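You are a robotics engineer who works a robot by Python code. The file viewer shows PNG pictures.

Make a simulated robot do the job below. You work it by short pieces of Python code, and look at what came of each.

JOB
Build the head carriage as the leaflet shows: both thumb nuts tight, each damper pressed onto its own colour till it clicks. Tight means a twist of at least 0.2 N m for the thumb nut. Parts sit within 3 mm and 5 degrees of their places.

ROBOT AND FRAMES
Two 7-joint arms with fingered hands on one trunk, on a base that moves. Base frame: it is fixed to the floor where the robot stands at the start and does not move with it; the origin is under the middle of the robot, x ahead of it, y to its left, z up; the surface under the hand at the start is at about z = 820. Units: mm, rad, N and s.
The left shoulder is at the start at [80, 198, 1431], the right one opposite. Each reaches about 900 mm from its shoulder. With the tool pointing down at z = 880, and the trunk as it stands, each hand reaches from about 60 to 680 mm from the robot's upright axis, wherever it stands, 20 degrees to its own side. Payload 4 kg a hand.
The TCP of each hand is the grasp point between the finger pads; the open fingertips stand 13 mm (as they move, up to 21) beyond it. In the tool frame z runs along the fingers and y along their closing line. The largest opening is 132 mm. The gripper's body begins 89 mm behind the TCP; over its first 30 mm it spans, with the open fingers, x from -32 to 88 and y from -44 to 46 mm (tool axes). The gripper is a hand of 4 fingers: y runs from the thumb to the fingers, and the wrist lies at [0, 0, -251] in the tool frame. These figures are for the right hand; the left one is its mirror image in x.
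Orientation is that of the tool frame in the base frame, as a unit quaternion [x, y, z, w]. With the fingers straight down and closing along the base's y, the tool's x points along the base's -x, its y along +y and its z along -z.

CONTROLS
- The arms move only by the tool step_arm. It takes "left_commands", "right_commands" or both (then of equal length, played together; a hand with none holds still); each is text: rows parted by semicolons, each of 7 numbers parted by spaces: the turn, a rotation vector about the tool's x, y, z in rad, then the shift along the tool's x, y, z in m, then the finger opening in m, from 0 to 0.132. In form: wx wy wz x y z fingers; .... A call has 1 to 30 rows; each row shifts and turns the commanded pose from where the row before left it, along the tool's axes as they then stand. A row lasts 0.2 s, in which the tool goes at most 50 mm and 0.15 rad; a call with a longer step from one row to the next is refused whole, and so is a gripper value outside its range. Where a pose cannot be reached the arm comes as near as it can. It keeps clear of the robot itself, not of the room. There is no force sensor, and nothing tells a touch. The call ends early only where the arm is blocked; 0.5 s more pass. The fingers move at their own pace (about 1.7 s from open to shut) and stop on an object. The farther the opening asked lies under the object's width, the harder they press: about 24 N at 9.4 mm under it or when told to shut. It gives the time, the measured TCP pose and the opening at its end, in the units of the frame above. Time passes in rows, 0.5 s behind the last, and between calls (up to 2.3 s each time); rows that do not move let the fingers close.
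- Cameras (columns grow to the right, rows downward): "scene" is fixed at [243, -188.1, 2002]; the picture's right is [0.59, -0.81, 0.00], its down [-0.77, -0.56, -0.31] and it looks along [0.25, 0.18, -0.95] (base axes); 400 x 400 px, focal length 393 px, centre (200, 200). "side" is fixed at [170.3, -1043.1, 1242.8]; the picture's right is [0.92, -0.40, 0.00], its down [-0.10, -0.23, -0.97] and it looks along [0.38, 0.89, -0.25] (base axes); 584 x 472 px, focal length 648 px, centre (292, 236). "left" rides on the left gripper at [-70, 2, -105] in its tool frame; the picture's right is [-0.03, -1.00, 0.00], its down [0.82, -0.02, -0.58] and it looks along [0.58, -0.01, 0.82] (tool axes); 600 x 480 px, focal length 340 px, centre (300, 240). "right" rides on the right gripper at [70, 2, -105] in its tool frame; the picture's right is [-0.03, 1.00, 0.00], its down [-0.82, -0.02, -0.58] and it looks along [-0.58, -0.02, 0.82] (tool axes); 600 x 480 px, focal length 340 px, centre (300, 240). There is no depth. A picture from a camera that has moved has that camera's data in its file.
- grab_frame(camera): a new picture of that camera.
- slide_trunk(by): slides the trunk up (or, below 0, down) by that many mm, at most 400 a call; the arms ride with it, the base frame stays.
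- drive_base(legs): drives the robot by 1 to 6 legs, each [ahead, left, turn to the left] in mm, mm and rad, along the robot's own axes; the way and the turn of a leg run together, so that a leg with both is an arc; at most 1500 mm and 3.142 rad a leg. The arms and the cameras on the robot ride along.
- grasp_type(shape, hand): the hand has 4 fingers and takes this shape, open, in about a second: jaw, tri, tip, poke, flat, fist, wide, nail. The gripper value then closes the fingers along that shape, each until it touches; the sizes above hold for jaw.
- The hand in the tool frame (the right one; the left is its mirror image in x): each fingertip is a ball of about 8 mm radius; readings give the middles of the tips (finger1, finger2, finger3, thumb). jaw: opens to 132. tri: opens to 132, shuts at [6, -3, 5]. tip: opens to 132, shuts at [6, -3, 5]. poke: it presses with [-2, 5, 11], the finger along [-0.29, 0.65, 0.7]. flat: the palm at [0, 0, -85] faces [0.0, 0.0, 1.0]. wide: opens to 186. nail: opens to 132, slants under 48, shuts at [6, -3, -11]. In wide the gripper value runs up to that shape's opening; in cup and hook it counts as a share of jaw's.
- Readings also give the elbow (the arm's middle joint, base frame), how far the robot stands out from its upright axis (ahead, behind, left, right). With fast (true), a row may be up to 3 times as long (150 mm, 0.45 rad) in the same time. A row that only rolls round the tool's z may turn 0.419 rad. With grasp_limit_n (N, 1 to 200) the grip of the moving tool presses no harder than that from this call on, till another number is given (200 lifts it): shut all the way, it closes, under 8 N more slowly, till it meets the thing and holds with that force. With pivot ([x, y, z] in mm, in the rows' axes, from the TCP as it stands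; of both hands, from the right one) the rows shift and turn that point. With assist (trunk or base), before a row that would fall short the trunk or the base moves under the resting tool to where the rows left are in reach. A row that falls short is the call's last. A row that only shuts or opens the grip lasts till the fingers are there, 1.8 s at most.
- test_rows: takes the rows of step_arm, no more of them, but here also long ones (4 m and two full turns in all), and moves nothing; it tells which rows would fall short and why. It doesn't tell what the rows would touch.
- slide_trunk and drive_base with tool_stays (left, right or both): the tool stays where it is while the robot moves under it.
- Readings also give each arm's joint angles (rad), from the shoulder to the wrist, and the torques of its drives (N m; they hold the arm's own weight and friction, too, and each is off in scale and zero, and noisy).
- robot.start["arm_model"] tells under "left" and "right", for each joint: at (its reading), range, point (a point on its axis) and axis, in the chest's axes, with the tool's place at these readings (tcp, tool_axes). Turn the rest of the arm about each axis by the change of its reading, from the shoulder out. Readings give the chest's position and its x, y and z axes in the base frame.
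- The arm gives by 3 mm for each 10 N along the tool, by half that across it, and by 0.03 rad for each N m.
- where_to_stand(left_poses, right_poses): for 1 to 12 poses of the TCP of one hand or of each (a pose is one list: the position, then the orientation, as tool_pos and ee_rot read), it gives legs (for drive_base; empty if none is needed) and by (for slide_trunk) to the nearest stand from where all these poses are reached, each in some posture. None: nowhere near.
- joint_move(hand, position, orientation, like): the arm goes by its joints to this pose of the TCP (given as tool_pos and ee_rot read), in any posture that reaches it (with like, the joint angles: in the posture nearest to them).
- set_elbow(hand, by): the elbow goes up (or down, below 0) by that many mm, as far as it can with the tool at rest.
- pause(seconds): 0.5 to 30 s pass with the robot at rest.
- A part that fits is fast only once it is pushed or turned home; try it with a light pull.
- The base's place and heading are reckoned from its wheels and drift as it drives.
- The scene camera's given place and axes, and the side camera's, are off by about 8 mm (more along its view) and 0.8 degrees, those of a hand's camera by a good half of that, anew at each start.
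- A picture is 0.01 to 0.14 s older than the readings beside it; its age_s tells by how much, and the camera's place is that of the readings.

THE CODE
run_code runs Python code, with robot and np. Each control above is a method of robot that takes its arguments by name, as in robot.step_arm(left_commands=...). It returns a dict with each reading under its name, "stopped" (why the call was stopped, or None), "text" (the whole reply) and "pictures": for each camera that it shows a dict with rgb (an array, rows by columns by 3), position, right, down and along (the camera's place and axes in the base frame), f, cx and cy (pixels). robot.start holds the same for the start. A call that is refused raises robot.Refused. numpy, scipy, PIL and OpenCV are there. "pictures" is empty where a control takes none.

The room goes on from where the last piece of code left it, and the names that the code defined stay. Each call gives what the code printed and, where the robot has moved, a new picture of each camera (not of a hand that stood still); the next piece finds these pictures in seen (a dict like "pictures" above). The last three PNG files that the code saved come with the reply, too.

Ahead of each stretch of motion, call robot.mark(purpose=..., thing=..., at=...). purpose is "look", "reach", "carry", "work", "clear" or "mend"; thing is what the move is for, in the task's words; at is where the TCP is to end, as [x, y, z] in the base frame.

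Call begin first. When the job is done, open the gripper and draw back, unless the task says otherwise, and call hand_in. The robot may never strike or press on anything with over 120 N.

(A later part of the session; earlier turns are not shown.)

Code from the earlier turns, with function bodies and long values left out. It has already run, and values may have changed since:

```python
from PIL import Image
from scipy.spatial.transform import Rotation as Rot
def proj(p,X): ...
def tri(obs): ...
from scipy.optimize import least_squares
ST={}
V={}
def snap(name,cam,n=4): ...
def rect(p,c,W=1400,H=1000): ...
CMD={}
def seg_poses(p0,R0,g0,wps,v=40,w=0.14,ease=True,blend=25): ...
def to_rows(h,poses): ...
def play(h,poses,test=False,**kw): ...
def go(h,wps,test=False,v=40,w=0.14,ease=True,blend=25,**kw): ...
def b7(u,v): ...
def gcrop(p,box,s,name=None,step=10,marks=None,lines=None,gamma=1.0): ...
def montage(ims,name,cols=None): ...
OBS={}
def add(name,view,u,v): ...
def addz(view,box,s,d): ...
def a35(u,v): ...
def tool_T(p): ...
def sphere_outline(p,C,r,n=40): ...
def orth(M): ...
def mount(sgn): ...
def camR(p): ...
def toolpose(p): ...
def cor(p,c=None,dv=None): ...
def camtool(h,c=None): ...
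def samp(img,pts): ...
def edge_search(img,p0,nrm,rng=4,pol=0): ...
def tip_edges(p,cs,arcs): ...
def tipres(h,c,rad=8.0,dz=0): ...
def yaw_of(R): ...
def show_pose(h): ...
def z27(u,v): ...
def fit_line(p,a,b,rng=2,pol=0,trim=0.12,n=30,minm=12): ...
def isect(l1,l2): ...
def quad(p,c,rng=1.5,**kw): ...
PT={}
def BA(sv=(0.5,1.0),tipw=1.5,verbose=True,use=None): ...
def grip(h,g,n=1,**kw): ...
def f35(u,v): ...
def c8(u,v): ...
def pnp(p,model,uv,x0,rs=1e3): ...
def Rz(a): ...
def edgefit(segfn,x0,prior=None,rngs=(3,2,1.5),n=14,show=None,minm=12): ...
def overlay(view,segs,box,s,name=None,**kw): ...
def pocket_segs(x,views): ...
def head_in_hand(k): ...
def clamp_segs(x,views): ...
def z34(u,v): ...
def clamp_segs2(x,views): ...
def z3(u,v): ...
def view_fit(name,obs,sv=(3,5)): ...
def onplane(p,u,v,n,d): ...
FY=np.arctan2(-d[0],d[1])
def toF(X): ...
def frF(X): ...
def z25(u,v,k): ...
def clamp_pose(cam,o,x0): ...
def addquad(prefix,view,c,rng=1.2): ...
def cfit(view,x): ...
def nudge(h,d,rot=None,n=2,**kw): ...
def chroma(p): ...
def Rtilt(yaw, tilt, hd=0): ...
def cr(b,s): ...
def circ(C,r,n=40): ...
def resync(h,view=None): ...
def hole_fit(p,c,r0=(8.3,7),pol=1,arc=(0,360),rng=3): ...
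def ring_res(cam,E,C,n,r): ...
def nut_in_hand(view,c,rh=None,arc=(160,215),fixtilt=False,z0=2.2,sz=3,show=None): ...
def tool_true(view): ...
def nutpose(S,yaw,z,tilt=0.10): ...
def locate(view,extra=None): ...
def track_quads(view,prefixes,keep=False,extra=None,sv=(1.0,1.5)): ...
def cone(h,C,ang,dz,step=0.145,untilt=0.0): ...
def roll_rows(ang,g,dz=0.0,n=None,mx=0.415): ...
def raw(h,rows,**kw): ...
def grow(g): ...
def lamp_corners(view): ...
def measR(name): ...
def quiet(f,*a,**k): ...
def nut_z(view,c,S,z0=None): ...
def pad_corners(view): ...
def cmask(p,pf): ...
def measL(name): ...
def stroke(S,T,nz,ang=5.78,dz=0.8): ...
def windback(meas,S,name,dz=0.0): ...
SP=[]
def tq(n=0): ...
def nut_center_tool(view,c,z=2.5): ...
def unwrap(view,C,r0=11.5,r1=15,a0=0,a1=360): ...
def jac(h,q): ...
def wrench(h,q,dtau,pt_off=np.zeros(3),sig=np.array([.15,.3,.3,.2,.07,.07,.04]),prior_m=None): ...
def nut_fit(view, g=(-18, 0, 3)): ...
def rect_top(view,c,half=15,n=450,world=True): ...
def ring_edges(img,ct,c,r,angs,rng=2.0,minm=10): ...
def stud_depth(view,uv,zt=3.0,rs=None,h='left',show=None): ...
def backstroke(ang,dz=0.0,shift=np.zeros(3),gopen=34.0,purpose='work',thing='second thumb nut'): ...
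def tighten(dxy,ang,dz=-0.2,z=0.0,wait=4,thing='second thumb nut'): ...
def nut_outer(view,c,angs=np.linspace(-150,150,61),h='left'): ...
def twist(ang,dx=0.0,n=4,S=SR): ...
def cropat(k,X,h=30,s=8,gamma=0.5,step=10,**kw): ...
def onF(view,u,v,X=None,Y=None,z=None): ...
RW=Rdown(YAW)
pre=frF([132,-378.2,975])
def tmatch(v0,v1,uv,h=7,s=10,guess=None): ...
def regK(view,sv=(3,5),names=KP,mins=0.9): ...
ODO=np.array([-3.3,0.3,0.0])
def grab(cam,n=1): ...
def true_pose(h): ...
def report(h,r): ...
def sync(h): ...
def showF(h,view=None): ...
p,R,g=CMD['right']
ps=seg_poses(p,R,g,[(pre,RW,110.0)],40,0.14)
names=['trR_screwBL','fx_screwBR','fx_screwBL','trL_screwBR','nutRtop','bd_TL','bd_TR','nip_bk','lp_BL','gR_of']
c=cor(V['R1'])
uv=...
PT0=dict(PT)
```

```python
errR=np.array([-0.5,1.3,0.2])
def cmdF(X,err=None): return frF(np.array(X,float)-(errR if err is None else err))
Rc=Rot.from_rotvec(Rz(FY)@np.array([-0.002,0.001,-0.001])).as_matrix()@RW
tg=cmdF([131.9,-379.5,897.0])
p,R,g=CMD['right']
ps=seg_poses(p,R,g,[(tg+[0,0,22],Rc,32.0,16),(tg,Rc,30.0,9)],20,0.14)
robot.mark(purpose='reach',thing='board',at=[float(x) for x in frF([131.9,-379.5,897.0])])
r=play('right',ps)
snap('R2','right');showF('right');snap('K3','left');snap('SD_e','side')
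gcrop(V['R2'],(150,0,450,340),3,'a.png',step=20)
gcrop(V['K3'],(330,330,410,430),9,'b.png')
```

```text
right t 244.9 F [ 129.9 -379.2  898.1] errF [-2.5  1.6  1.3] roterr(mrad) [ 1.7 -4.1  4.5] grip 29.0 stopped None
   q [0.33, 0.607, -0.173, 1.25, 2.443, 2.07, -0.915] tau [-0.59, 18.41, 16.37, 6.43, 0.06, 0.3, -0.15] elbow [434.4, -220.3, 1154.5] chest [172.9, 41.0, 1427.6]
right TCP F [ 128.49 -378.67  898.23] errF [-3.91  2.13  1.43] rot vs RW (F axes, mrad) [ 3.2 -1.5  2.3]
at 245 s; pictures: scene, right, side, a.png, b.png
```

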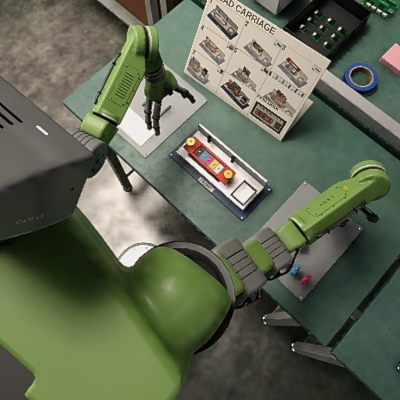

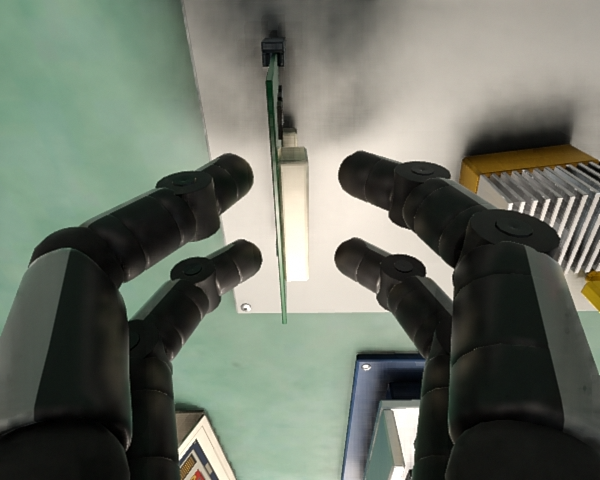

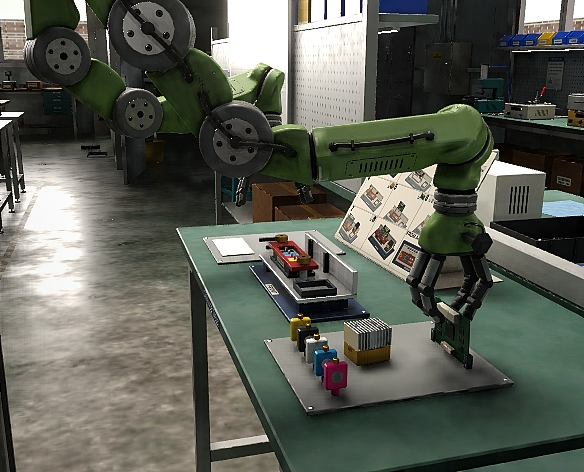

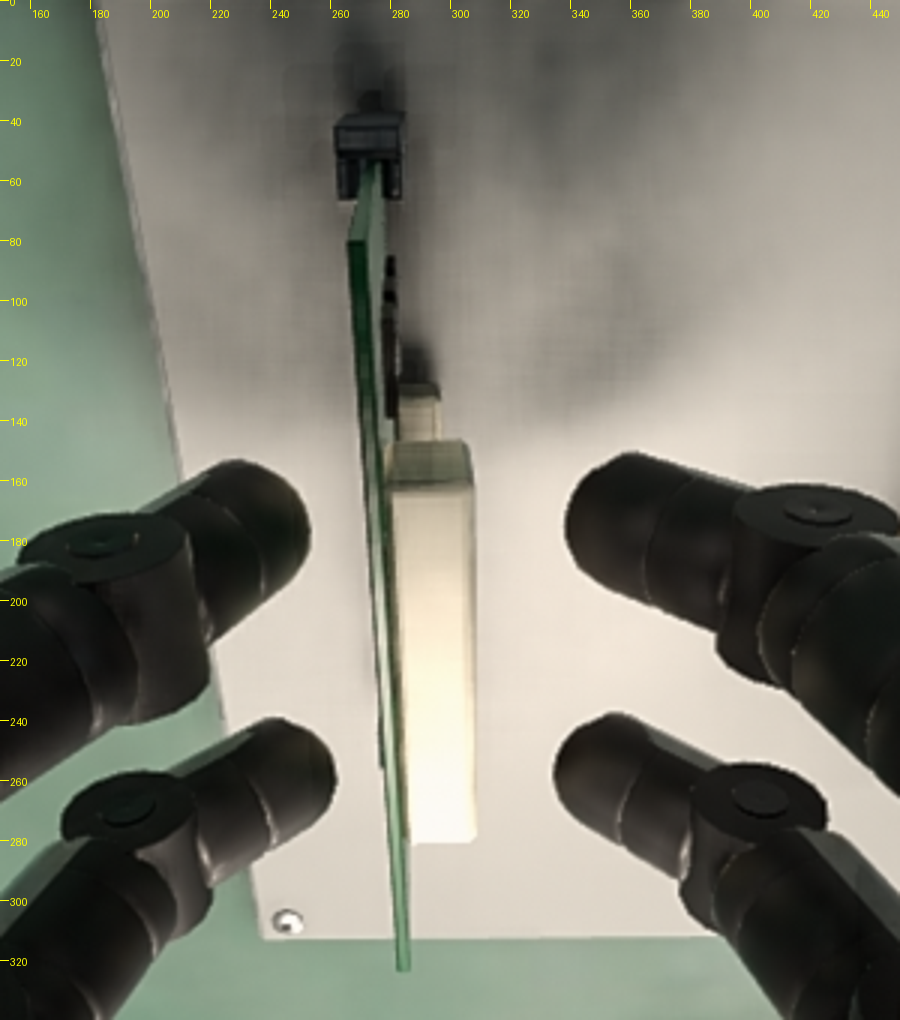

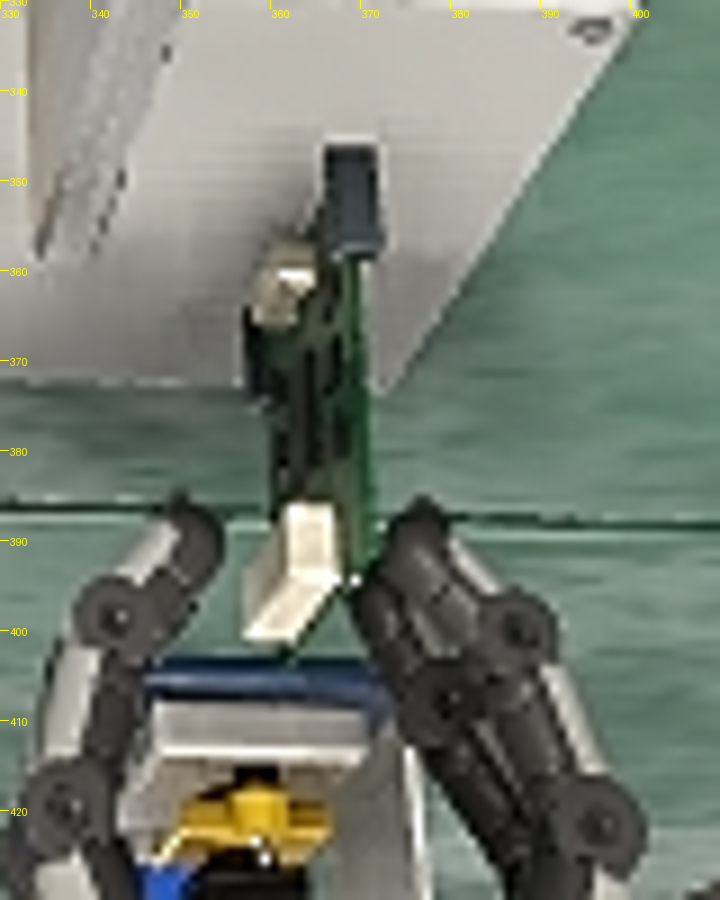

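```python
def ontool(h,u,v,z=None,y=None,x=None):
    ct=camtool(h);o=ct['position'];d=ct['along']+ct['right']*(u-300)/339.9+ct['down']*(v-240)/339.9
    i,val=(2,z) if z is not None else (1,y) if y is not None else (0,x)
    return o+d*(val-o[i])/d[i]
for z in(-4,-3,-2):
    a=ontool('right',268.7,80.3,z);b=ontool('right',284.2,323.5,z);print(z,a.round(2),b.round(2),np.linalg.norm(a-b))
print([ontool('right',*uv,0.3).round(1) for uv in[(280.5,163),(308,163),(287,280.5),(308.3,280)]])
print(ST['right_fingertips'])
V['R2']['dv']=view_fit('R2',dict(bd_TL=(284.2,323.5),bd_TR=(268.7,80.3),trR_screwBL=(245.2,308.3),fx_screwBR=(366.3,367.5)),sv=(0.8,1.4));showF('right','R2')
```

```text
-4 [51.   -6.35 -4.  ] [-46.45  -7.02  -4.  ] 97.44526408990629
-3 [50.82 -6.44 -3.  ] [-47.59  -7.12  -3.  ] 98.41605755266455
-2 [50.65 -6.53 -2.  ] [-48.73  -7.21  -2.  ] 99.38685101542285
[array([25.5, -4.8,  0.3]), array([25.3,  4.1,  0.3]), array([-25.3,  -5. ,   0.3]), array([-25.2,   3.8,   0.3])]
[[17.9, 22.0, 5.3], [-18.5, 23.4, 4.7], [-17.4, -22.9, 4.4], [18.2, -22.1, 4.8]]
R2 dv [ 1.56  0.11 -0.13 -0.16  0.14  1.6 ] res [-0.1 -0.  -0.3  0.   0.9  0.2  0.2 -0.2]
right TCP F [ 129.9  -378.38  898.08] errF [-2.5   2.42  1.28] rot vs RW (F axes, mrad) [ 3.  -1.3  3.9]
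at 245 s; pictures: none, as the robot has not moved
```

```python
def dF(d): return Rz(FY)@np.array(d,float)
p,R,g=CMD['right']
p1=p+dF([1.9,-1.0,-1.0]);R1=Rz(-0.005)@R
robot.mark(purpose='reach',thing='board',at=[float(x) for x in frF([131.9,-379.5,897.0])])
r=play('right',[(p1,R1,24.0),(p1,R1,20.0),(p1,R1,0.0),(p1,R1,0.0)])
snap('R3','right');showF('right');print(ST['right_fingertips'])
gcrop(V['R3'],(150,0,450,340),3,'a.png',step=20)
```

```text
right t 246.2 F [ 133.  -380.3  896.8] errF [-1.3  1.5  1. ] roterr(mrad) [ 1.9 -1.2 -3.3] grip 17.3 stopped None
   q [0.332, 0.616, -0.175, 1.234, 2.45, 2.058, -0.899] tau [-0.5, 17.48, 16.26, 7.22, 0.05, 0.32, -0.17] elbow [436.7, -222.2, 1155.1] chest [173.2, 41.0, 1427.6]
right TCP F [ 131.35 -378.66  896.22] errF [-2.95  3.14  0.42] rot vs RW (F axes, mrad) [ 1.8 -0.3 -7.6]
[[18.1, 9.9, 2.3], [-17.6, 10.0, 2.4], [-17.8, -11.0, 3.6], [18.3, -12.0, 3.1]]
at 246 s; pictures: scene, right, side, a.png
```

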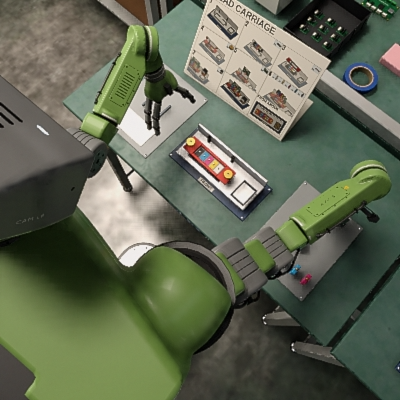

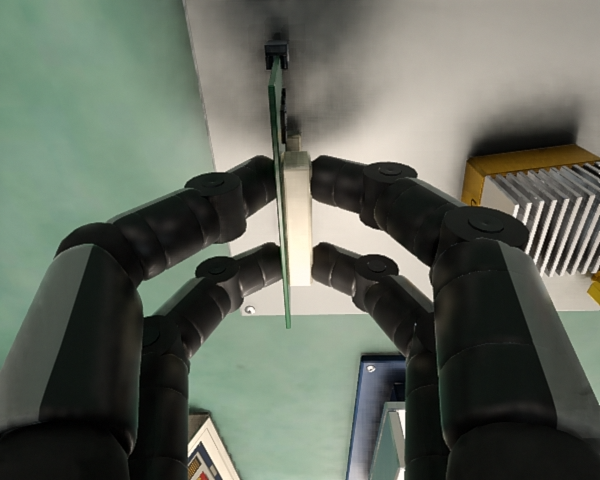

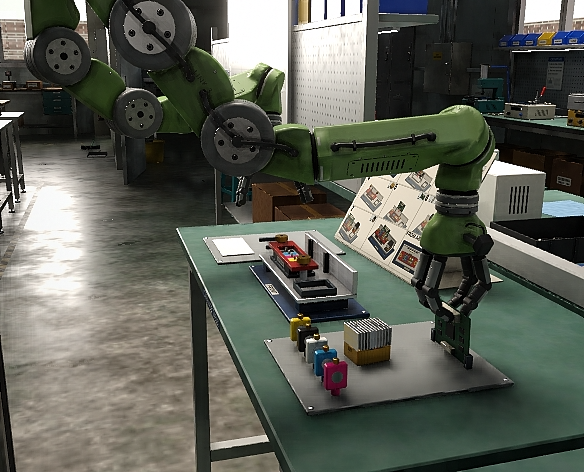

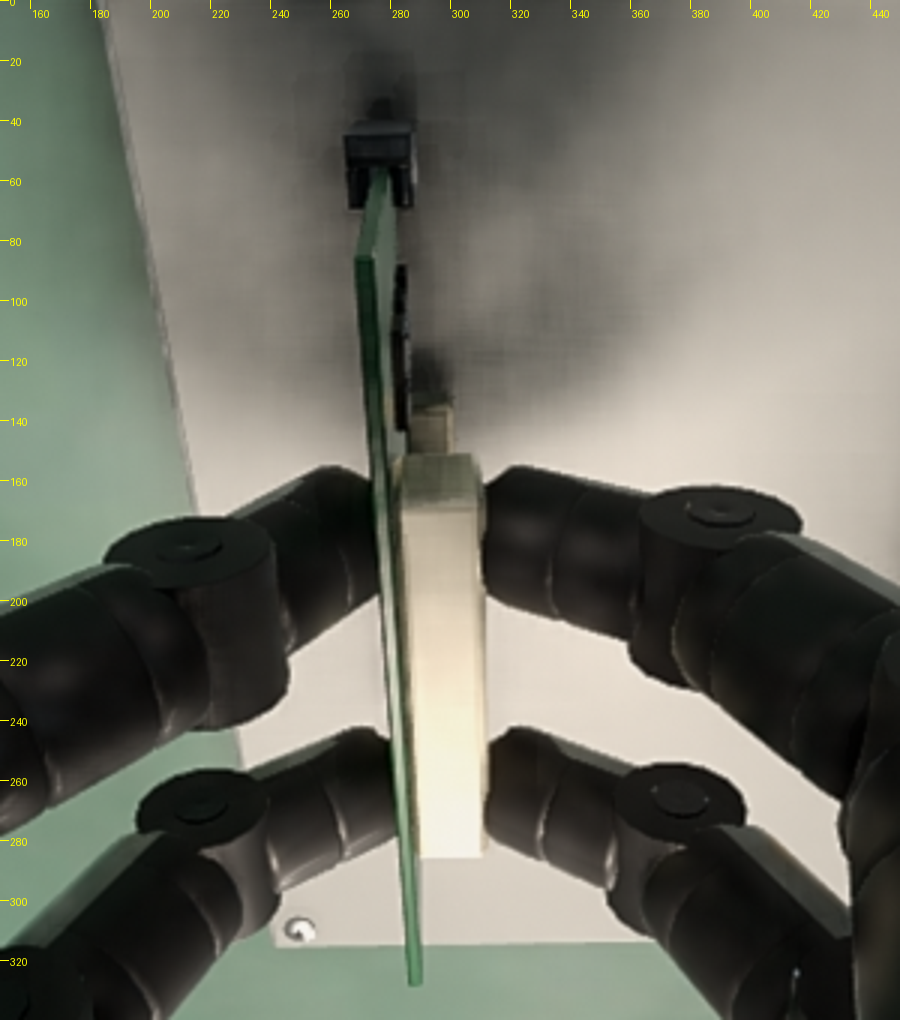

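```python
p,R,g=CMD['right']
errR=np.array([-1.5,1.8,0.8])
# board plane is 5.9 mm behind the TCP, its lower edge 71 mm under it
hov=cmdF([54.35-5.9,0.0,897+71+9.0])
ps=seg_poses(p,R,g,[(p+[0,0,30],R,0.0,10),(p+[0,0,95]+dF([-8,25,0]),R,0.0,30),(hov+[0,0,16]+dF([0,-15,0]),R,0.0,36),(hov,R,0.0,10)],36,0.14)
robot.mark(purpose='carry',thing='board',at=[float(x) for x in frF([48.5,0,926.5])])
for q in ps: print(toF(q[0]).round(1))
r=play('right',ps)
snap('R4','right');showF('right');snap('K4','left');snap('SD_f','side')
Image.fromarray(V['R4']['rgb']).resize((1200,960),Image.BICUBIC).save('a.png')
gcrop(V['K4'],(290,230,420,410),6,'b.png',gamma=0.7)
```

```text
[ 134.3 -381.8  899.1]
[ 134.3 -381.8  908.1]
[ 134.3 -381.8  918. ]
[ 133.2 -378.3  933.7]
[ 130.3 -369.2  958.6]
[ 126.2 -355.1  982. ]
[ 119.9 -328.4  990.9]
[ 112.2 -293.8  991.1]
[ 104.4 -259.3  991.2]
[  96.6 -224.7  991.3]
[  88.9 -190.2  991.5]
[  81.1 -155.7  991.6]
[  73.4 -121.1  991.8]
[ 65.6 -86.6 991.9]
[ 57.9 -52.  992.1]
[ 51.8 -23.5 990.6]
[ 49.9 -10.2 985.2]
[ 50.   -4.  978.6]
[ 50.   -1.8 976.2]
right t 251.2 F [ 47.6   0.8 978.4] errF [-2.3  2.6  2.2] roterr(mrad) [ 1.9 -1.2 -0.4] grip 17.3 stopped None
   q [-0.464, 0.539, -0.051, 1.457, 2.131, 2.532, -0.421] tau [0.0, 17.68, 17.17, 6.8, 0.07, 0.26, -0.22] elbow [422.1, -69.1, 1151.8] chest [171.7, 43.7, 1427.4]
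right TCP F [ 47.13   0.8  978.35] errF [-2.82  2.6   2.15] rot vs RW (F axes, mrad) [ 0.7 -0.7 -6.1]
at 251 s; pictures: scene, right, side, a.png, b.png
```

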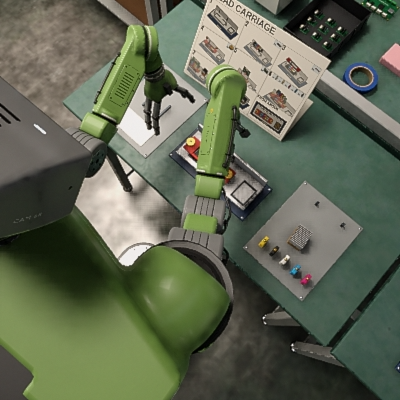

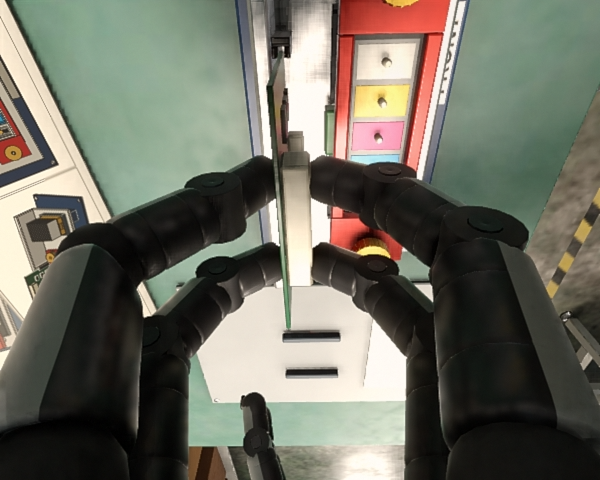

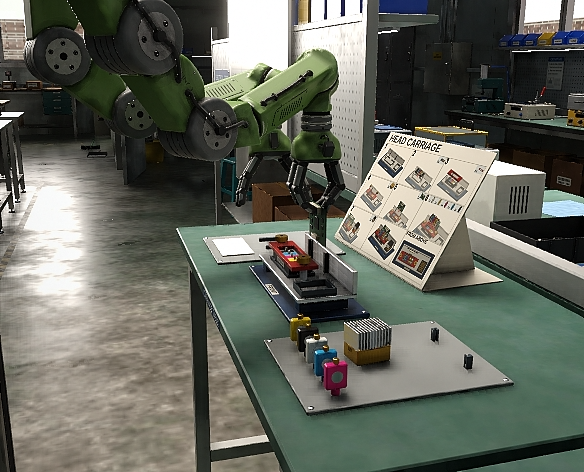

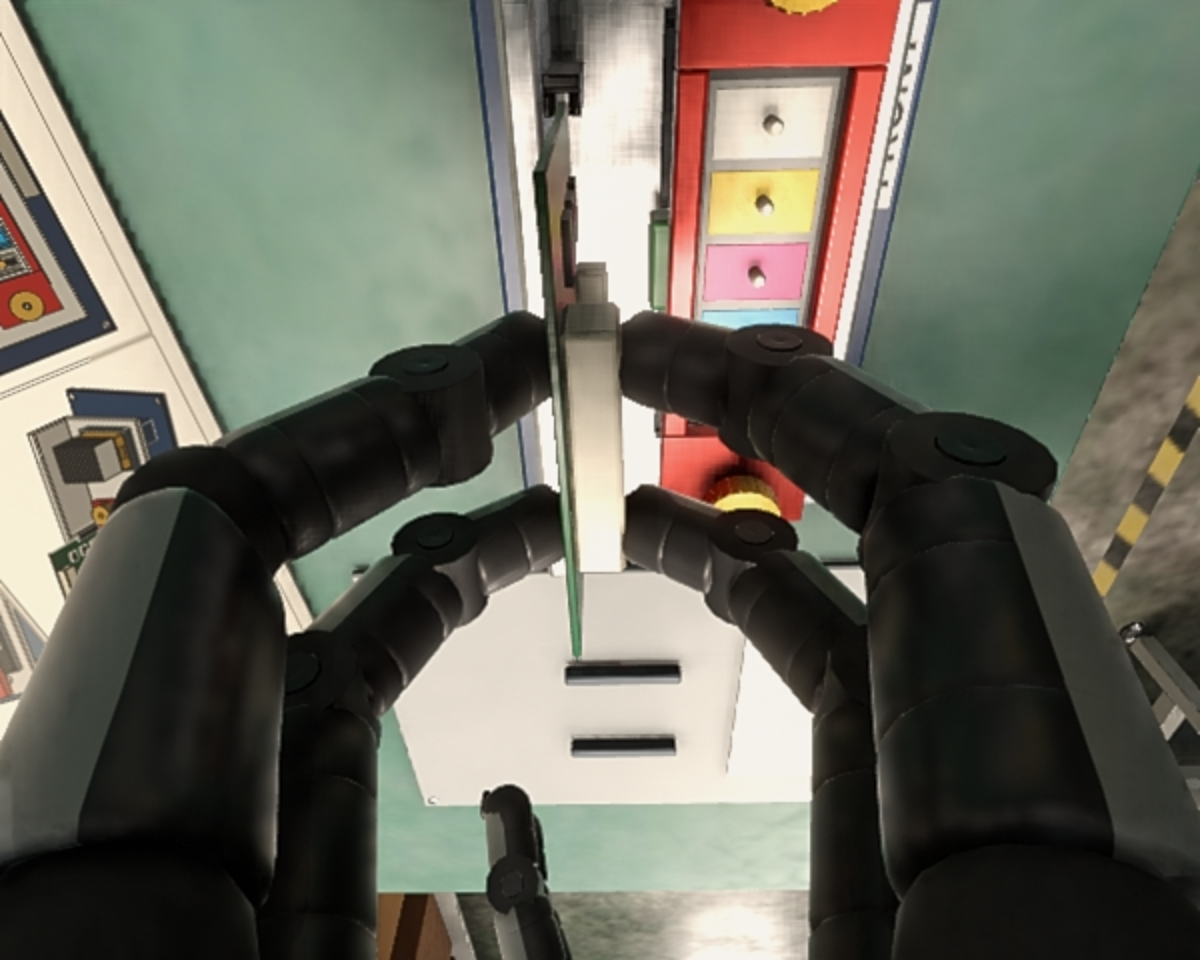

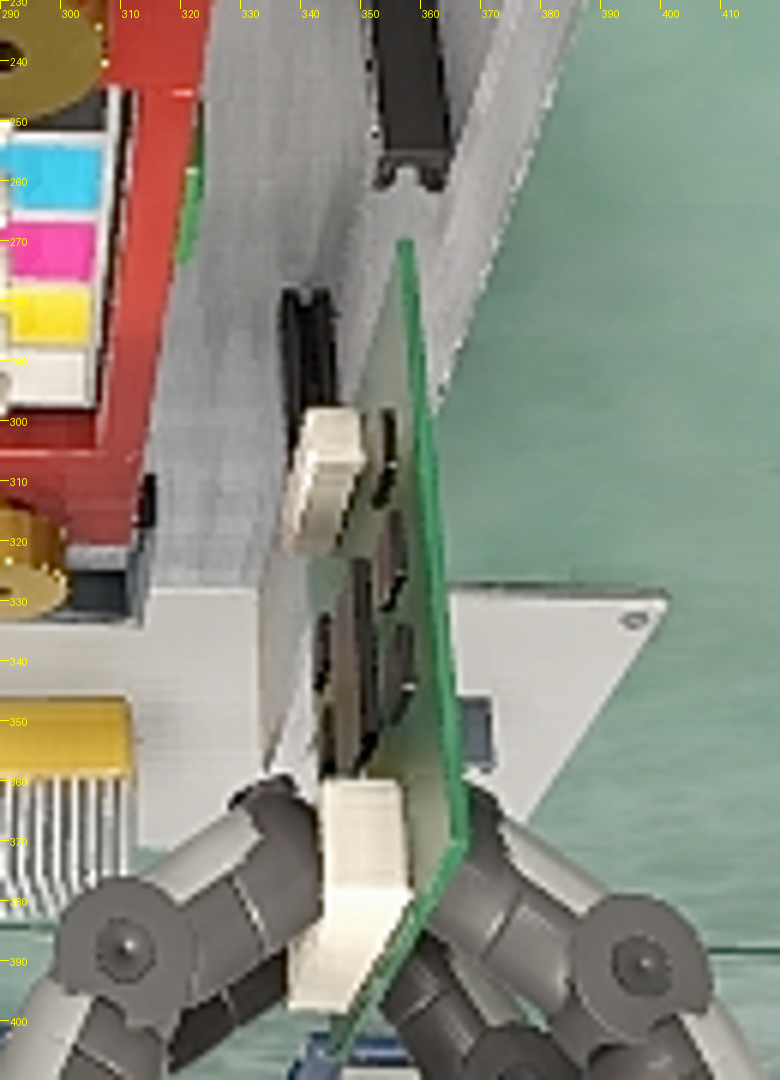

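```python
o=regK('K4',sv=(1.5,3),names=['fx_screwFL','fx_screwBL','trL_screwFR','trL_screwBR','nutLtop','nutRtop','gL_of','gL_or','trR_screwFL','trR_screwBL'])
try:
    o=track_quads('R4',['h3_mg','h3_ye'],sv=(0.8,1.4))
except Exception as e: print(e)
c=cor(V['R4'])
gcrop(V['R4'],(255,20,315,110),11,'a.png',step=5,gamma=0.55,marks=proj(c,np.array([PT[n] for n in['gR_of','gR_or','gR_if','gR_ir']])))
gcrop(V['R4'],(330,20,450,170),7,'b.png',marks=proj(c,np.array([PT['h3_'+a+b] for a in('mg','ye') for b in('BL','BR','FL','FR')]+list(SP))))
gcrop(V['R4'],(270,300,310,340),14,'c.png',step=5)
```

```text
K4 dv [ 0.35  0.72 -1.18 -0.94  0.67 -0.16] res [ 0.  -0.   0.2 -0.  -0.1 -0.1 -0.3  0.   0.1  0.  -0.  -0.   0.1 -0.1  0.1  0.2]
R4 dv [ 0.09 -0.25 -0.1  -0.16 -0.11  0.27] res [-0.8  0.9 -0.3 -0.7  0.3 -0.6  0.8 -0.1  0.5  0.1  0.   0.5 -0.2  0.4 -0.2 -0.6]
at 251 s; pictures: a.png, b.png, c.png
```

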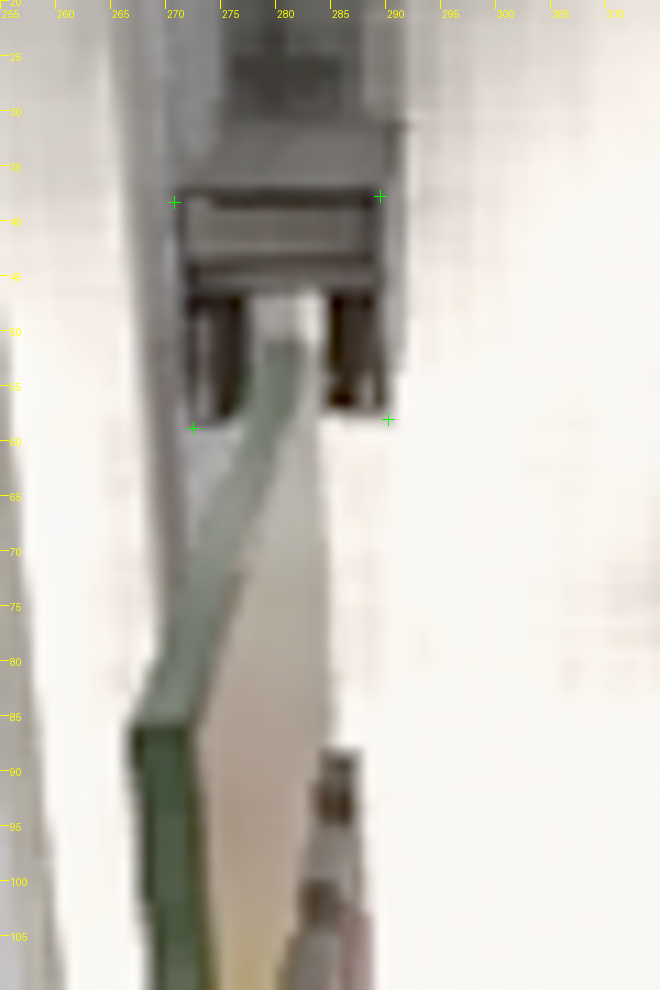

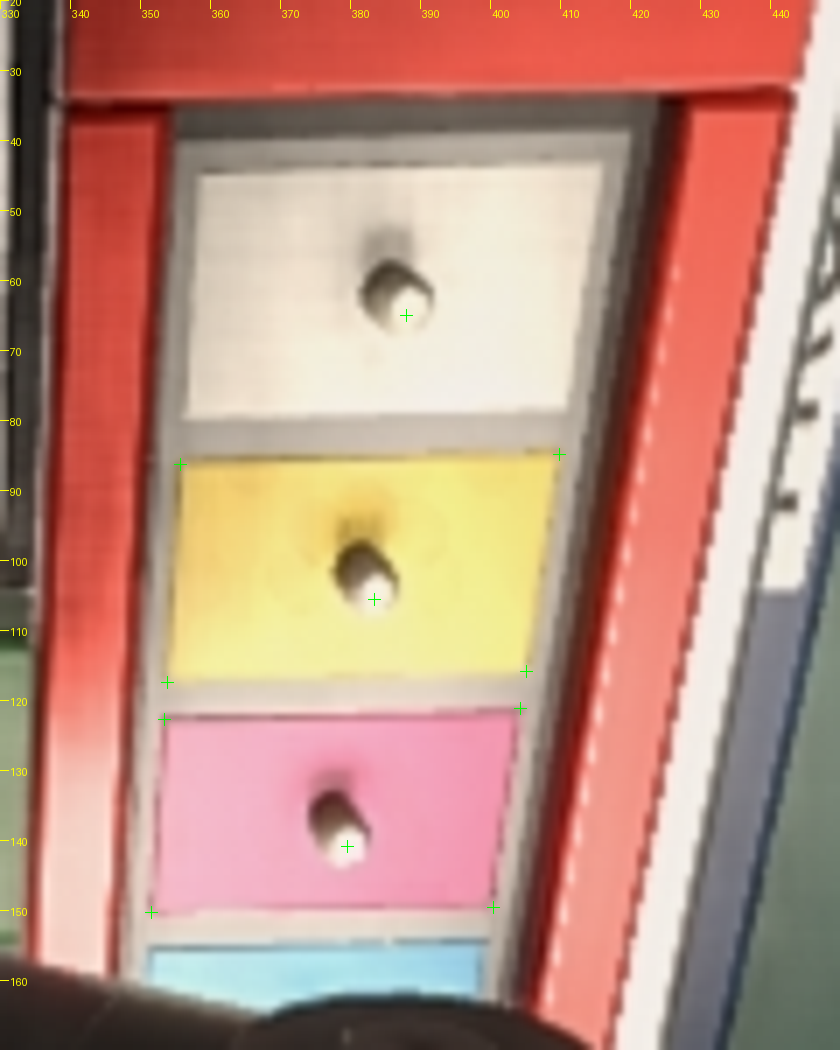

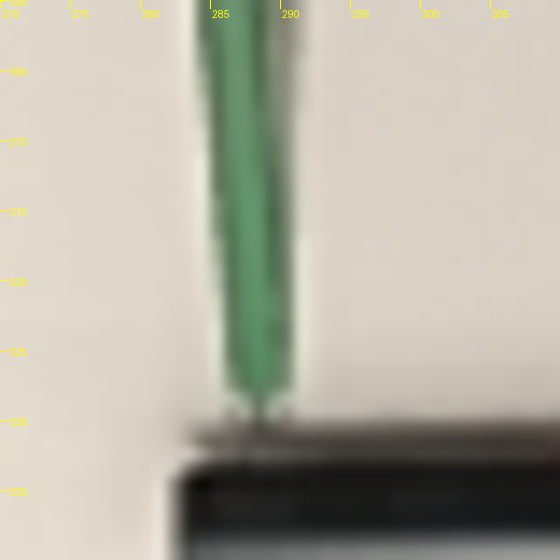

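```python
def board_fit(obs,x0=(54,0,906,0,0,0,99.4,74.8)):
    def corners(x):
        R=Rot.from_rotvec(np.array(x[3:6])/1000).as_matrix();w,h=x[6]/2,x[7]
        return {k:np.array(x[:3])+R@np.array(v) for k,v in dict(BL=(0,w,0),BR=(0,-w,0),TL=(0,w,h),TR=(0,-w,h)).items()}
    def f(x):
        C=corners(x);return np.r_[np.concatenate([(proj(cor(V[v]),frF(C[k]))-uv)/0.4 for v,k,uv in obs]),(x[6]-99.4)/0.5,(x[7]-74.8)/0.7]
    s=least_squares(f,np.array(x0,float));print('board',s.x.round(2),'res',(s.fun*0.4).round(1));print({k:v.round(2) for k,v in corners(s.x).items()});return s.x
xb=board_fit([('K4','BL',(357.5,269.8)),('K4','TL',(366.5,370.7)),('K4','TR',(346,405.3)),('R4','TR',(269.8,85.9)),('R4','TL',(288.5,329.0)),('R4','BR',(280.9,50.8))])
showF('right','R4')
```

```text
board [ 53.35   0.62 907.28  -4.82  -6.8    5.56 100.13  74.5 ] res [ 0.6 -0.3  0.5  0.   0.6  1.1  0.  -0.2  0.7 -0.7  0.4  0.6  0.6 -0.2]
{'BL': array([ 53.07,  50.68, 907.03]), 'BR': array([ 53.63, -49.44, 907.52]), 'TL': array([ 52.56,  51.04, 981.53]), 'TR': array([ 53.12, -49.08, 982.01])}
right TCP F [ 47.24   0.56 978.24] errF [-2.71  2.36  2.04] rot vs RW (F axes, mrad) [ 0.6 -0.9 -5.8]
at 251 s; pictures: none, as the robot has not moved
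```

```python
def adjust(h,piv,d,rotF):
    p,R,g=CMD[h];dR=Rot.from_rotvec(dF(rotF)/1000).as_matrix();v=np.array(piv,float)
    return p+v-dR@v+dF(d),dR@R
t0=np.array(ST['right_joint torques'])
p1,R1=adjust('right',dF([6,0,-71]),[1.3,-0.5,0],[4,5,-5])
ps=[(p1+[0,0,-z],R1,0.0) for z in(2,6,10,14,18,22,24)]
r=play('right',ps)
snap('R5','right');showF('right');snap('K5','left')
print(wrench('right',ST['right_joint angles'],np.array(ST['right_joint torques'])-t0,np.array([0,0,-70.]),prior_m=0.2))
gcrop(V['R5'],(235,20,335,160),7,'a.png',gamma=0.6)
gcrop(V['K5'],(290,200,420,380),6,'b.png',gamma=0.7)
```

```text
right t 253.0 F [ 50.2   3.8 962.2] errF [-1.4  6.3 10. ] roterr(mrad) [ -7.4 -12.5   4.6] grip 18.3 stopped None
   q [-0.466, 0.557, -0.08, 1.414, 2.215, 2.414, -0.332] tau [3.49, 5.78, 6.14, 2.61, -1.42, -0.97, -0.35] elbow [421.6, -67.7, 1151.7] chest [168.6, 45.2, 1426.7]
right TCP F [ 49.12   4.5  961.54] errF [-2.48  7.05  9.31] rot vs RW (F axes, mrad) [-4.  -7.9 -5.1]
(array([  0.43,  -7.57, -20.55,   0.8 ,  -0.54,   0.14]), array([0.68, 0.45, 0.64, 0.13, 0.17, 0.04]))
at 253 s; pictures: scene, right, side, a.png, b.png
```

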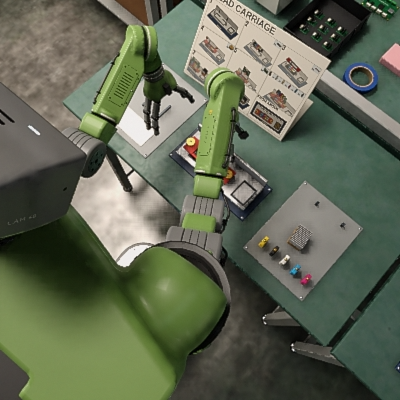

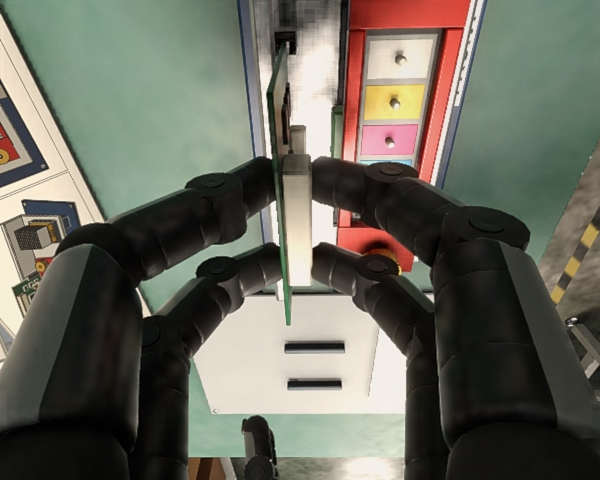

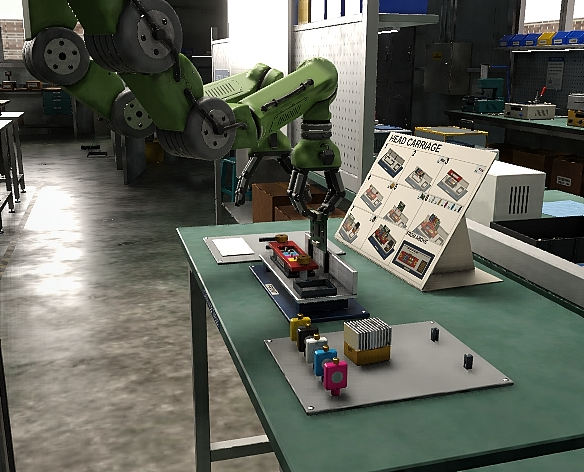

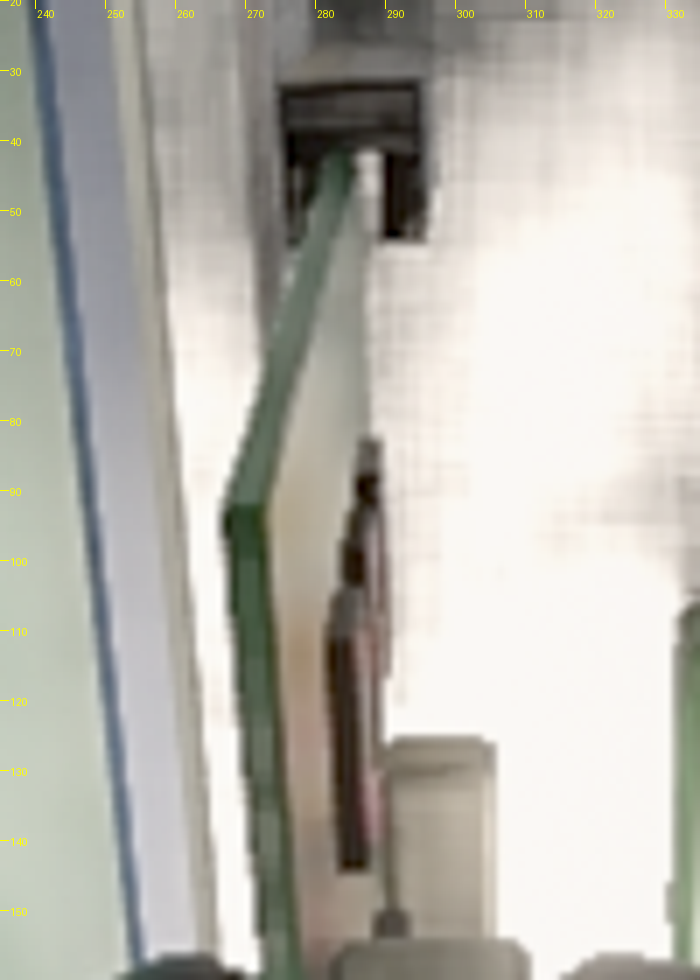

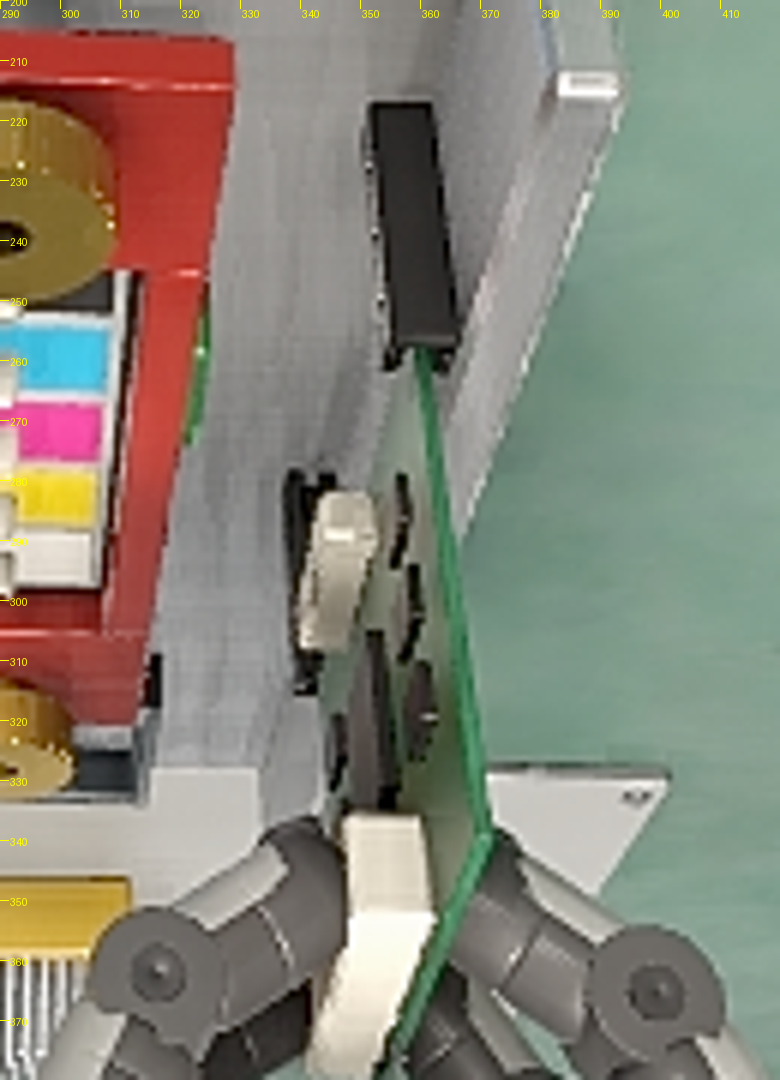

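```python
KN=['fx_screwFL','fx_screwBL','trL_screwFR','trL_screwBR','nutLtop','nutRtop','trR_screwFL','trR_screwBL']
o=regK('K5',sv=(2,4),names=KN)
o=track_quads('R5',['h3_mg','h3_ye'],sv=(0.8,1.4))
c=cor(V['R5']);gs=np.array([PT[n] for n in['gR_of','gR_or','gR_if','gR_ir']]);gl=np.array([PT[n] for n in['gL_of','gL_or','gL_if','gL_ir']])
montage([gcrop(V['R5'],(266,22,306,62),14,step=5,gamma=0.45,marks=proj(c,gs)),gcrop(V['R5'],(270,300,310,340),14,step=5),gcrop(V['K5'],(340,240,380,280),14,step=5,gamma=0.5,marks=proj(cor(V['K5']),gl)),gcrop(V['K5'],(330,360,370,400),14,step=5,gamma=0.7)],'a.png',2)
print(ST['right_fingertips'])
```

```text
K5 dv [ 0.59  2.27 -0.47  0.24 -1.31  0.66] res [-0.1 -0.2 -0.1  0.1  0.  -0.   0.1  0.   0.1  0.1]
R5 dv [ 0.36 -0.29  0.23 -0.07 -0.16  0.2 ] res [-0.9  0.3 -0.5 -1.   0.5 -0.6  0.8  0.3  0.2  0.4 -0.1  0.2 -0.2  0.2 -0.  -0.7]
[[18.5, 9.8, 0.9], [-17.6, 10.0, 2.4], [-17.8, -11.0, 3.6], [17.8, -11.4, 1.6]]
at 253 s; pictures: a.png
```

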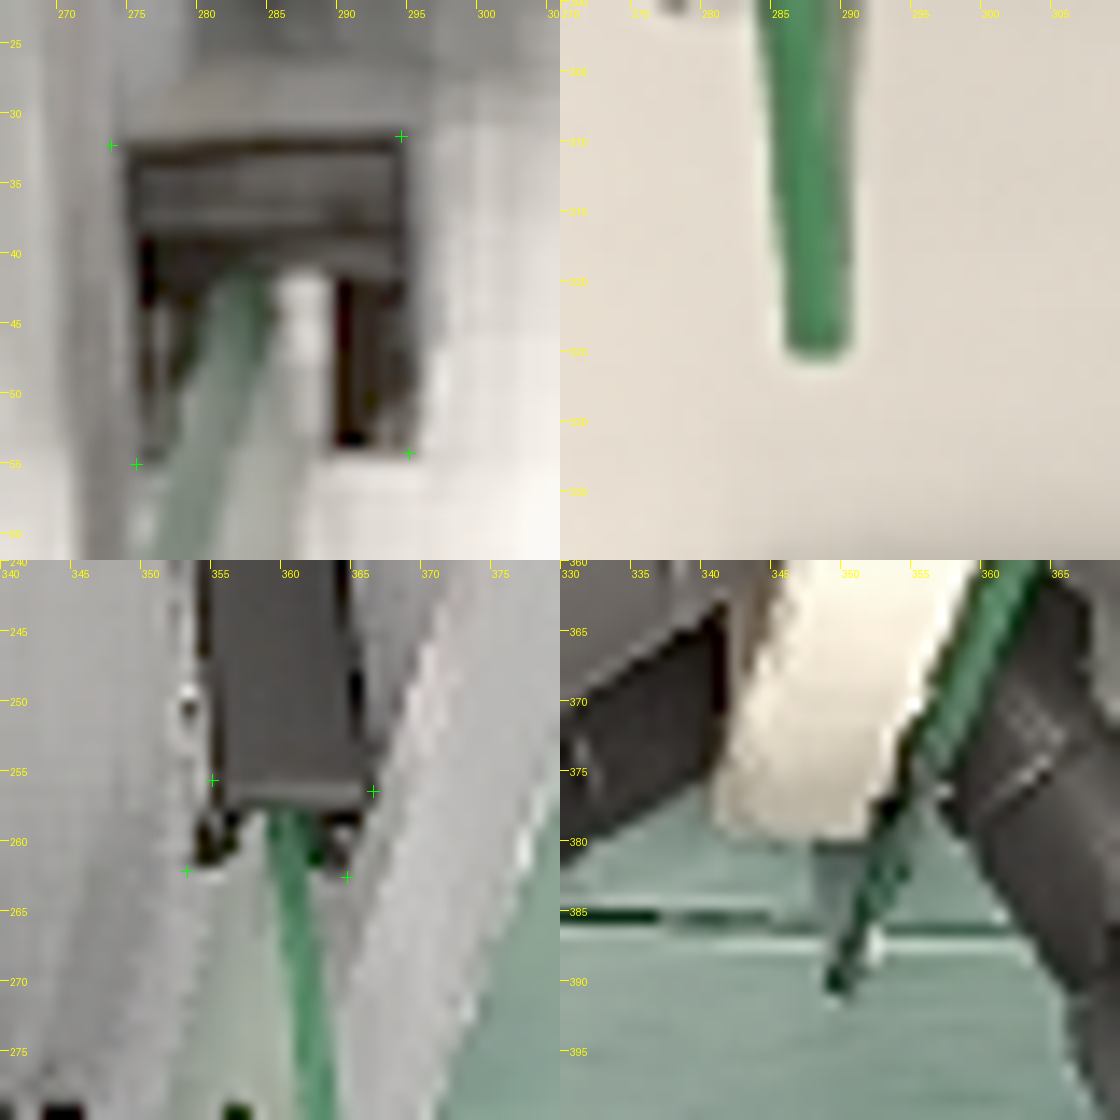

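```python
xb=board_fit([('K5','TL',(370.6,339.5)),('K5','TR',(349.7,391.3)),('R5','TR',(269.6,92.3)),('R5','TL',(288.4,325.7)),('R5','BR',(283.8,41.3))],x0=(54,0,893,0,0,0,100,74.6))
T,R=showF('right','R5')
print([onF('K5',360.3,257.5,Y=y).round(1) for y in(50,52)])
print('slot edges right guide', [onF('R5',*uv,z=z).round(2) for uv,z in[((289.7,48),894),((295.2,54.5),897),((276.2,55),897),((285,41.3),894)]], [onF('R4',*uv,z=894).round(2) for uv in[(277.5,50),(284.5,50),(281,46.3)]])
```

```text
board [ 54.81  -0.65 892.55 -77.67   3.67  -0.41  99.88  74.65] res [ 0.3  0.3  0.2 -0.3  0.1  0.1  0.2 -0.1 -0.  -0.1  0.4 -0.1]
{'BL': array([ 54.83,  49.14, 888.68]), 'BR': array([ 54.8 , -50.44, 896.43]), 'TL': array([ 55.1 ,  54.93, 963.11]), 'TR': array([ 55.07, -44.65, 970.85])}
right TCP F [ 49.52   4.24 961.77] errF [-2.09  6.8   9.54] rot vs RW (F axes, mrad) [-4.1 -8.1 -4.9]
[array([ 54.9,  50. , 895.2]), array([ 54.5,  52. , 896.6])]
slot edges right guide [array([ 52.46, -47.56, 894.  ]), array([ 50.03, -45.28, 897.  ]), array([ 58.41, -45.31, 897.  ]), array([ 54.41, -50.19, 894.  ])] [array([ 56.17, -48.67, 894.  ]), array([ 52.76, -48.57, 894.  ]), array([ 54.37, -50.19, 894.  ])]
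at 253 s; pictures: none, as the robot has not moved
```

```python
montage([cropat(k,frF([54.4,49,896]),22,12,gamma=0.45,step=5) for k in('L19','L40','L9')]+[cropat(k,frF([54.4,-49,896]),22,12,gamma=0.45,step=5) for k in('L29','L9','R4')],'a.png',3)
for nm,o in dict(rear_low=[('L19',488.3,117.3),('L16',460.5,97.7),('L40',183,73)],front_low=[('L19',477.3,118.3),('L16',451.3,97.8),('L40',192.5,77.7)]).items():
    X,res=tri([(cor(V[v]),u,w) for v,u,w in o]);print(nm,toF(X).round(2),res)
```

```text
rear_low [ 56.48  45.4  894.35] [array([-0.3,  0.3]), array([-0.2, -0.1]), array([-0.4,  0. ])]
front_low [ 53.07  45.31 894.97] [array([-0.3, -0.1]), array([0.1, 0.1]), array([-0.1,  0. ])]
at 253 s; pictures: a.png
```

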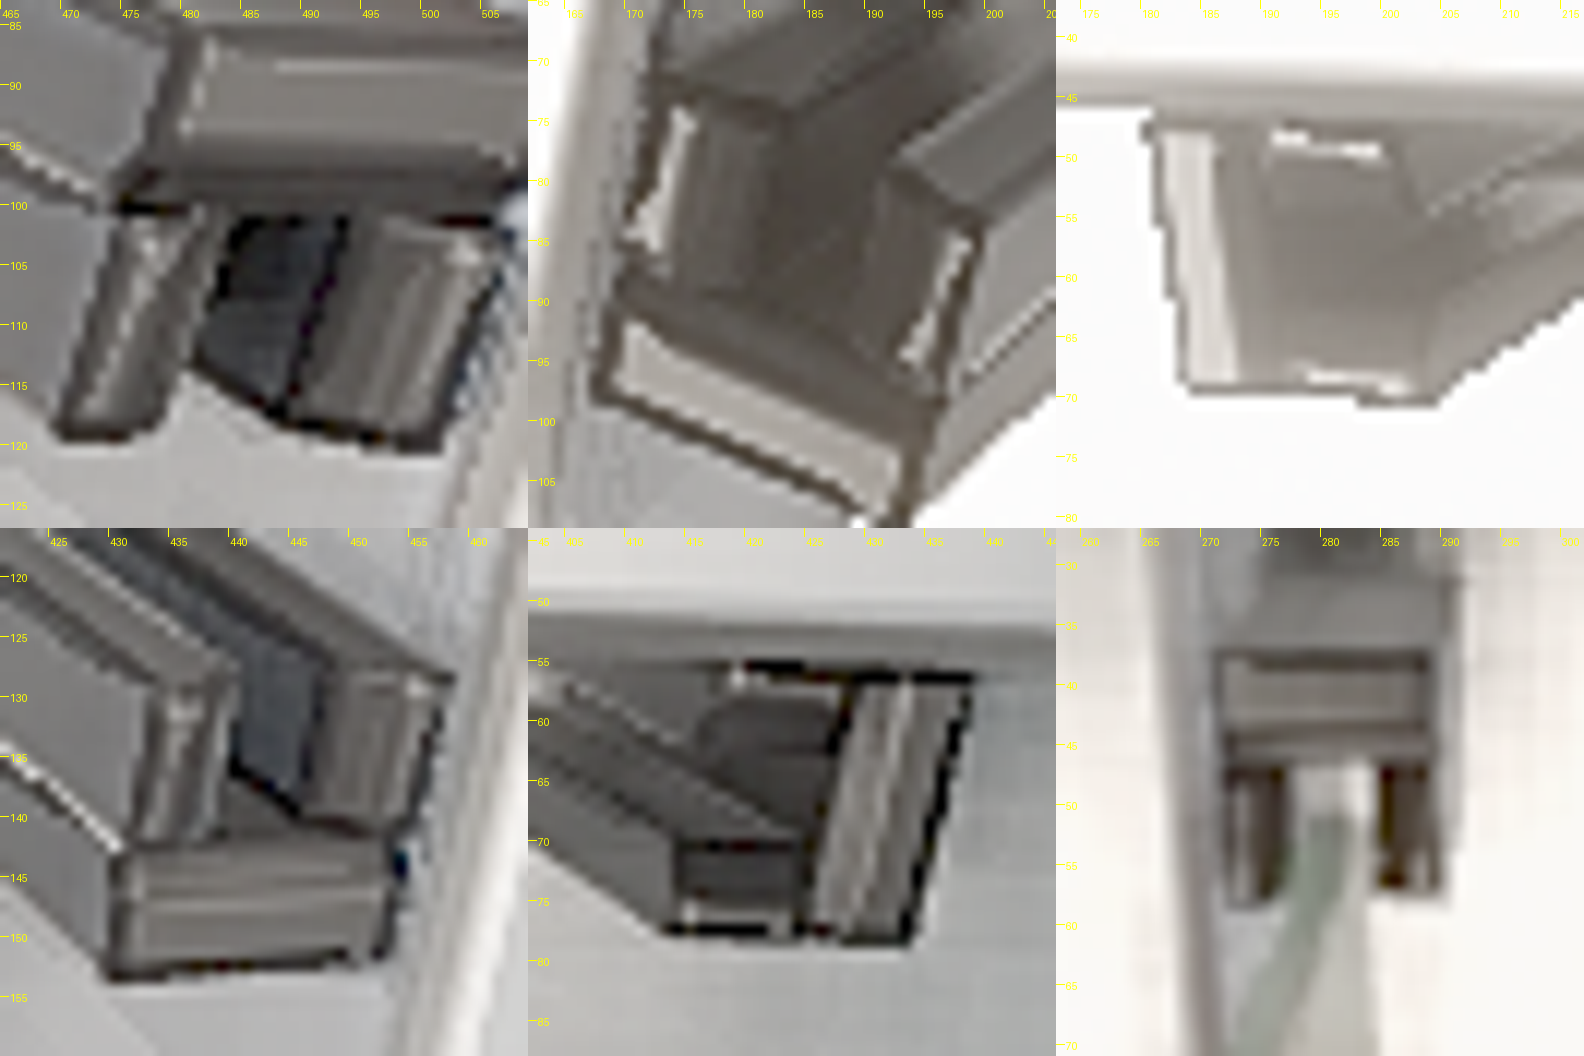

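```python
robot.mark(purpose='mend',thing='board',at=[float(x) for x in frF([49,3,964])])
r=nudge('right',dF([-0.2,3.3,9.5]),n=3)
snap('R6','right');snap('K6','left');print(ST['right_fingertips'])
print(wrench('right',ST['right_joint angles'],np.array(ST['right_joint torques'])-t0,np.array([0,0,-70.]),prior_m=0.2))
o=regK('K6',sv=(2,4),names=KN);o=track_quads('R6',['h3_mg','h3_ye'],sv=(0.8,1.4));showF('right','R6')
def board_crops(rv,kv):
    c=cor(V[rv]);ck=cor(V[kv]);u,v=proj(c,frF([54.4,-50,896])).astype(int)
    montage([gcrop(V[rv],(u-20,v-18,u+20,v+22),12,step=5,gamma=0.45,marks=proj(c,gs)),gcrop(V[rv],(250,70,290,110),12,step=5),gcrop(V[rv],(270,305,310,345),12,step=5),gcrop(V[kv],(340,240,380,280),12,step=5,gamma=0.5,marks=proj(ck,gl)),gcrop(V[kv],(350,325,390,365),12,step=5,gamma=0.7),gcrop(V[kv],(330,370,370,410),12,step=5,gamma=0.7)],'a.png',3)
board_crops('R6','K6')
```

```text
right t 254.7 F [ 47.5   2.2 964.2] errF [-3.9  1.5  2.5] roterr(mrad) [-4.1 -4.2  1.7] grip 18.0 stopped None
   q [-0.466, 0.55, -0.072, 1.424, 2.199, 2.443, -0.349] tau [-1.6, 18.32, 17.88, 7.09, 0.3, 0.52, -0.09] elbow [423.1, -68.8, 1151.6] chest [170.9, 41.8, 1428.8]
[[18.4, 9.4, 2.4], [-17.6, 10.0, 2.4], [-17.8, -11.0, 3.6], [18.0, -11.8, 3.2]]
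(array([-0.97,  2.9 ,  0.93, -0.55, -0.25, -0.12]), array([0.69, 0.45, 0.66, 0.13, 0.17, 0.04]))
K6 dv [ 0.1   1.41 -0.14 -1.75 -1.76  0.64] res [ 0.2 -0.1 -0.2  0.2  0.  -0.   0.1 -0.1 -0.1  0.  -0.   0.2]
R6 dv [-0.32 -0.5   0.35 -0.13  0.26  0.07] res [-0.9  0.3 -0.6 -0.5  0.4 -0.8  0.9  0.8  0.2 -0.1  0.1  0.1 -0.1  0.4 -0.1 -0.2]
right TCP F [ 48.6    2.58 962.87] errF [-2.8   1.84  1.14] rot vs RW (F axes, mrad) [ 0.4  2.4 -7.9]
at 255 s; pictures: scene, side, a.png
```

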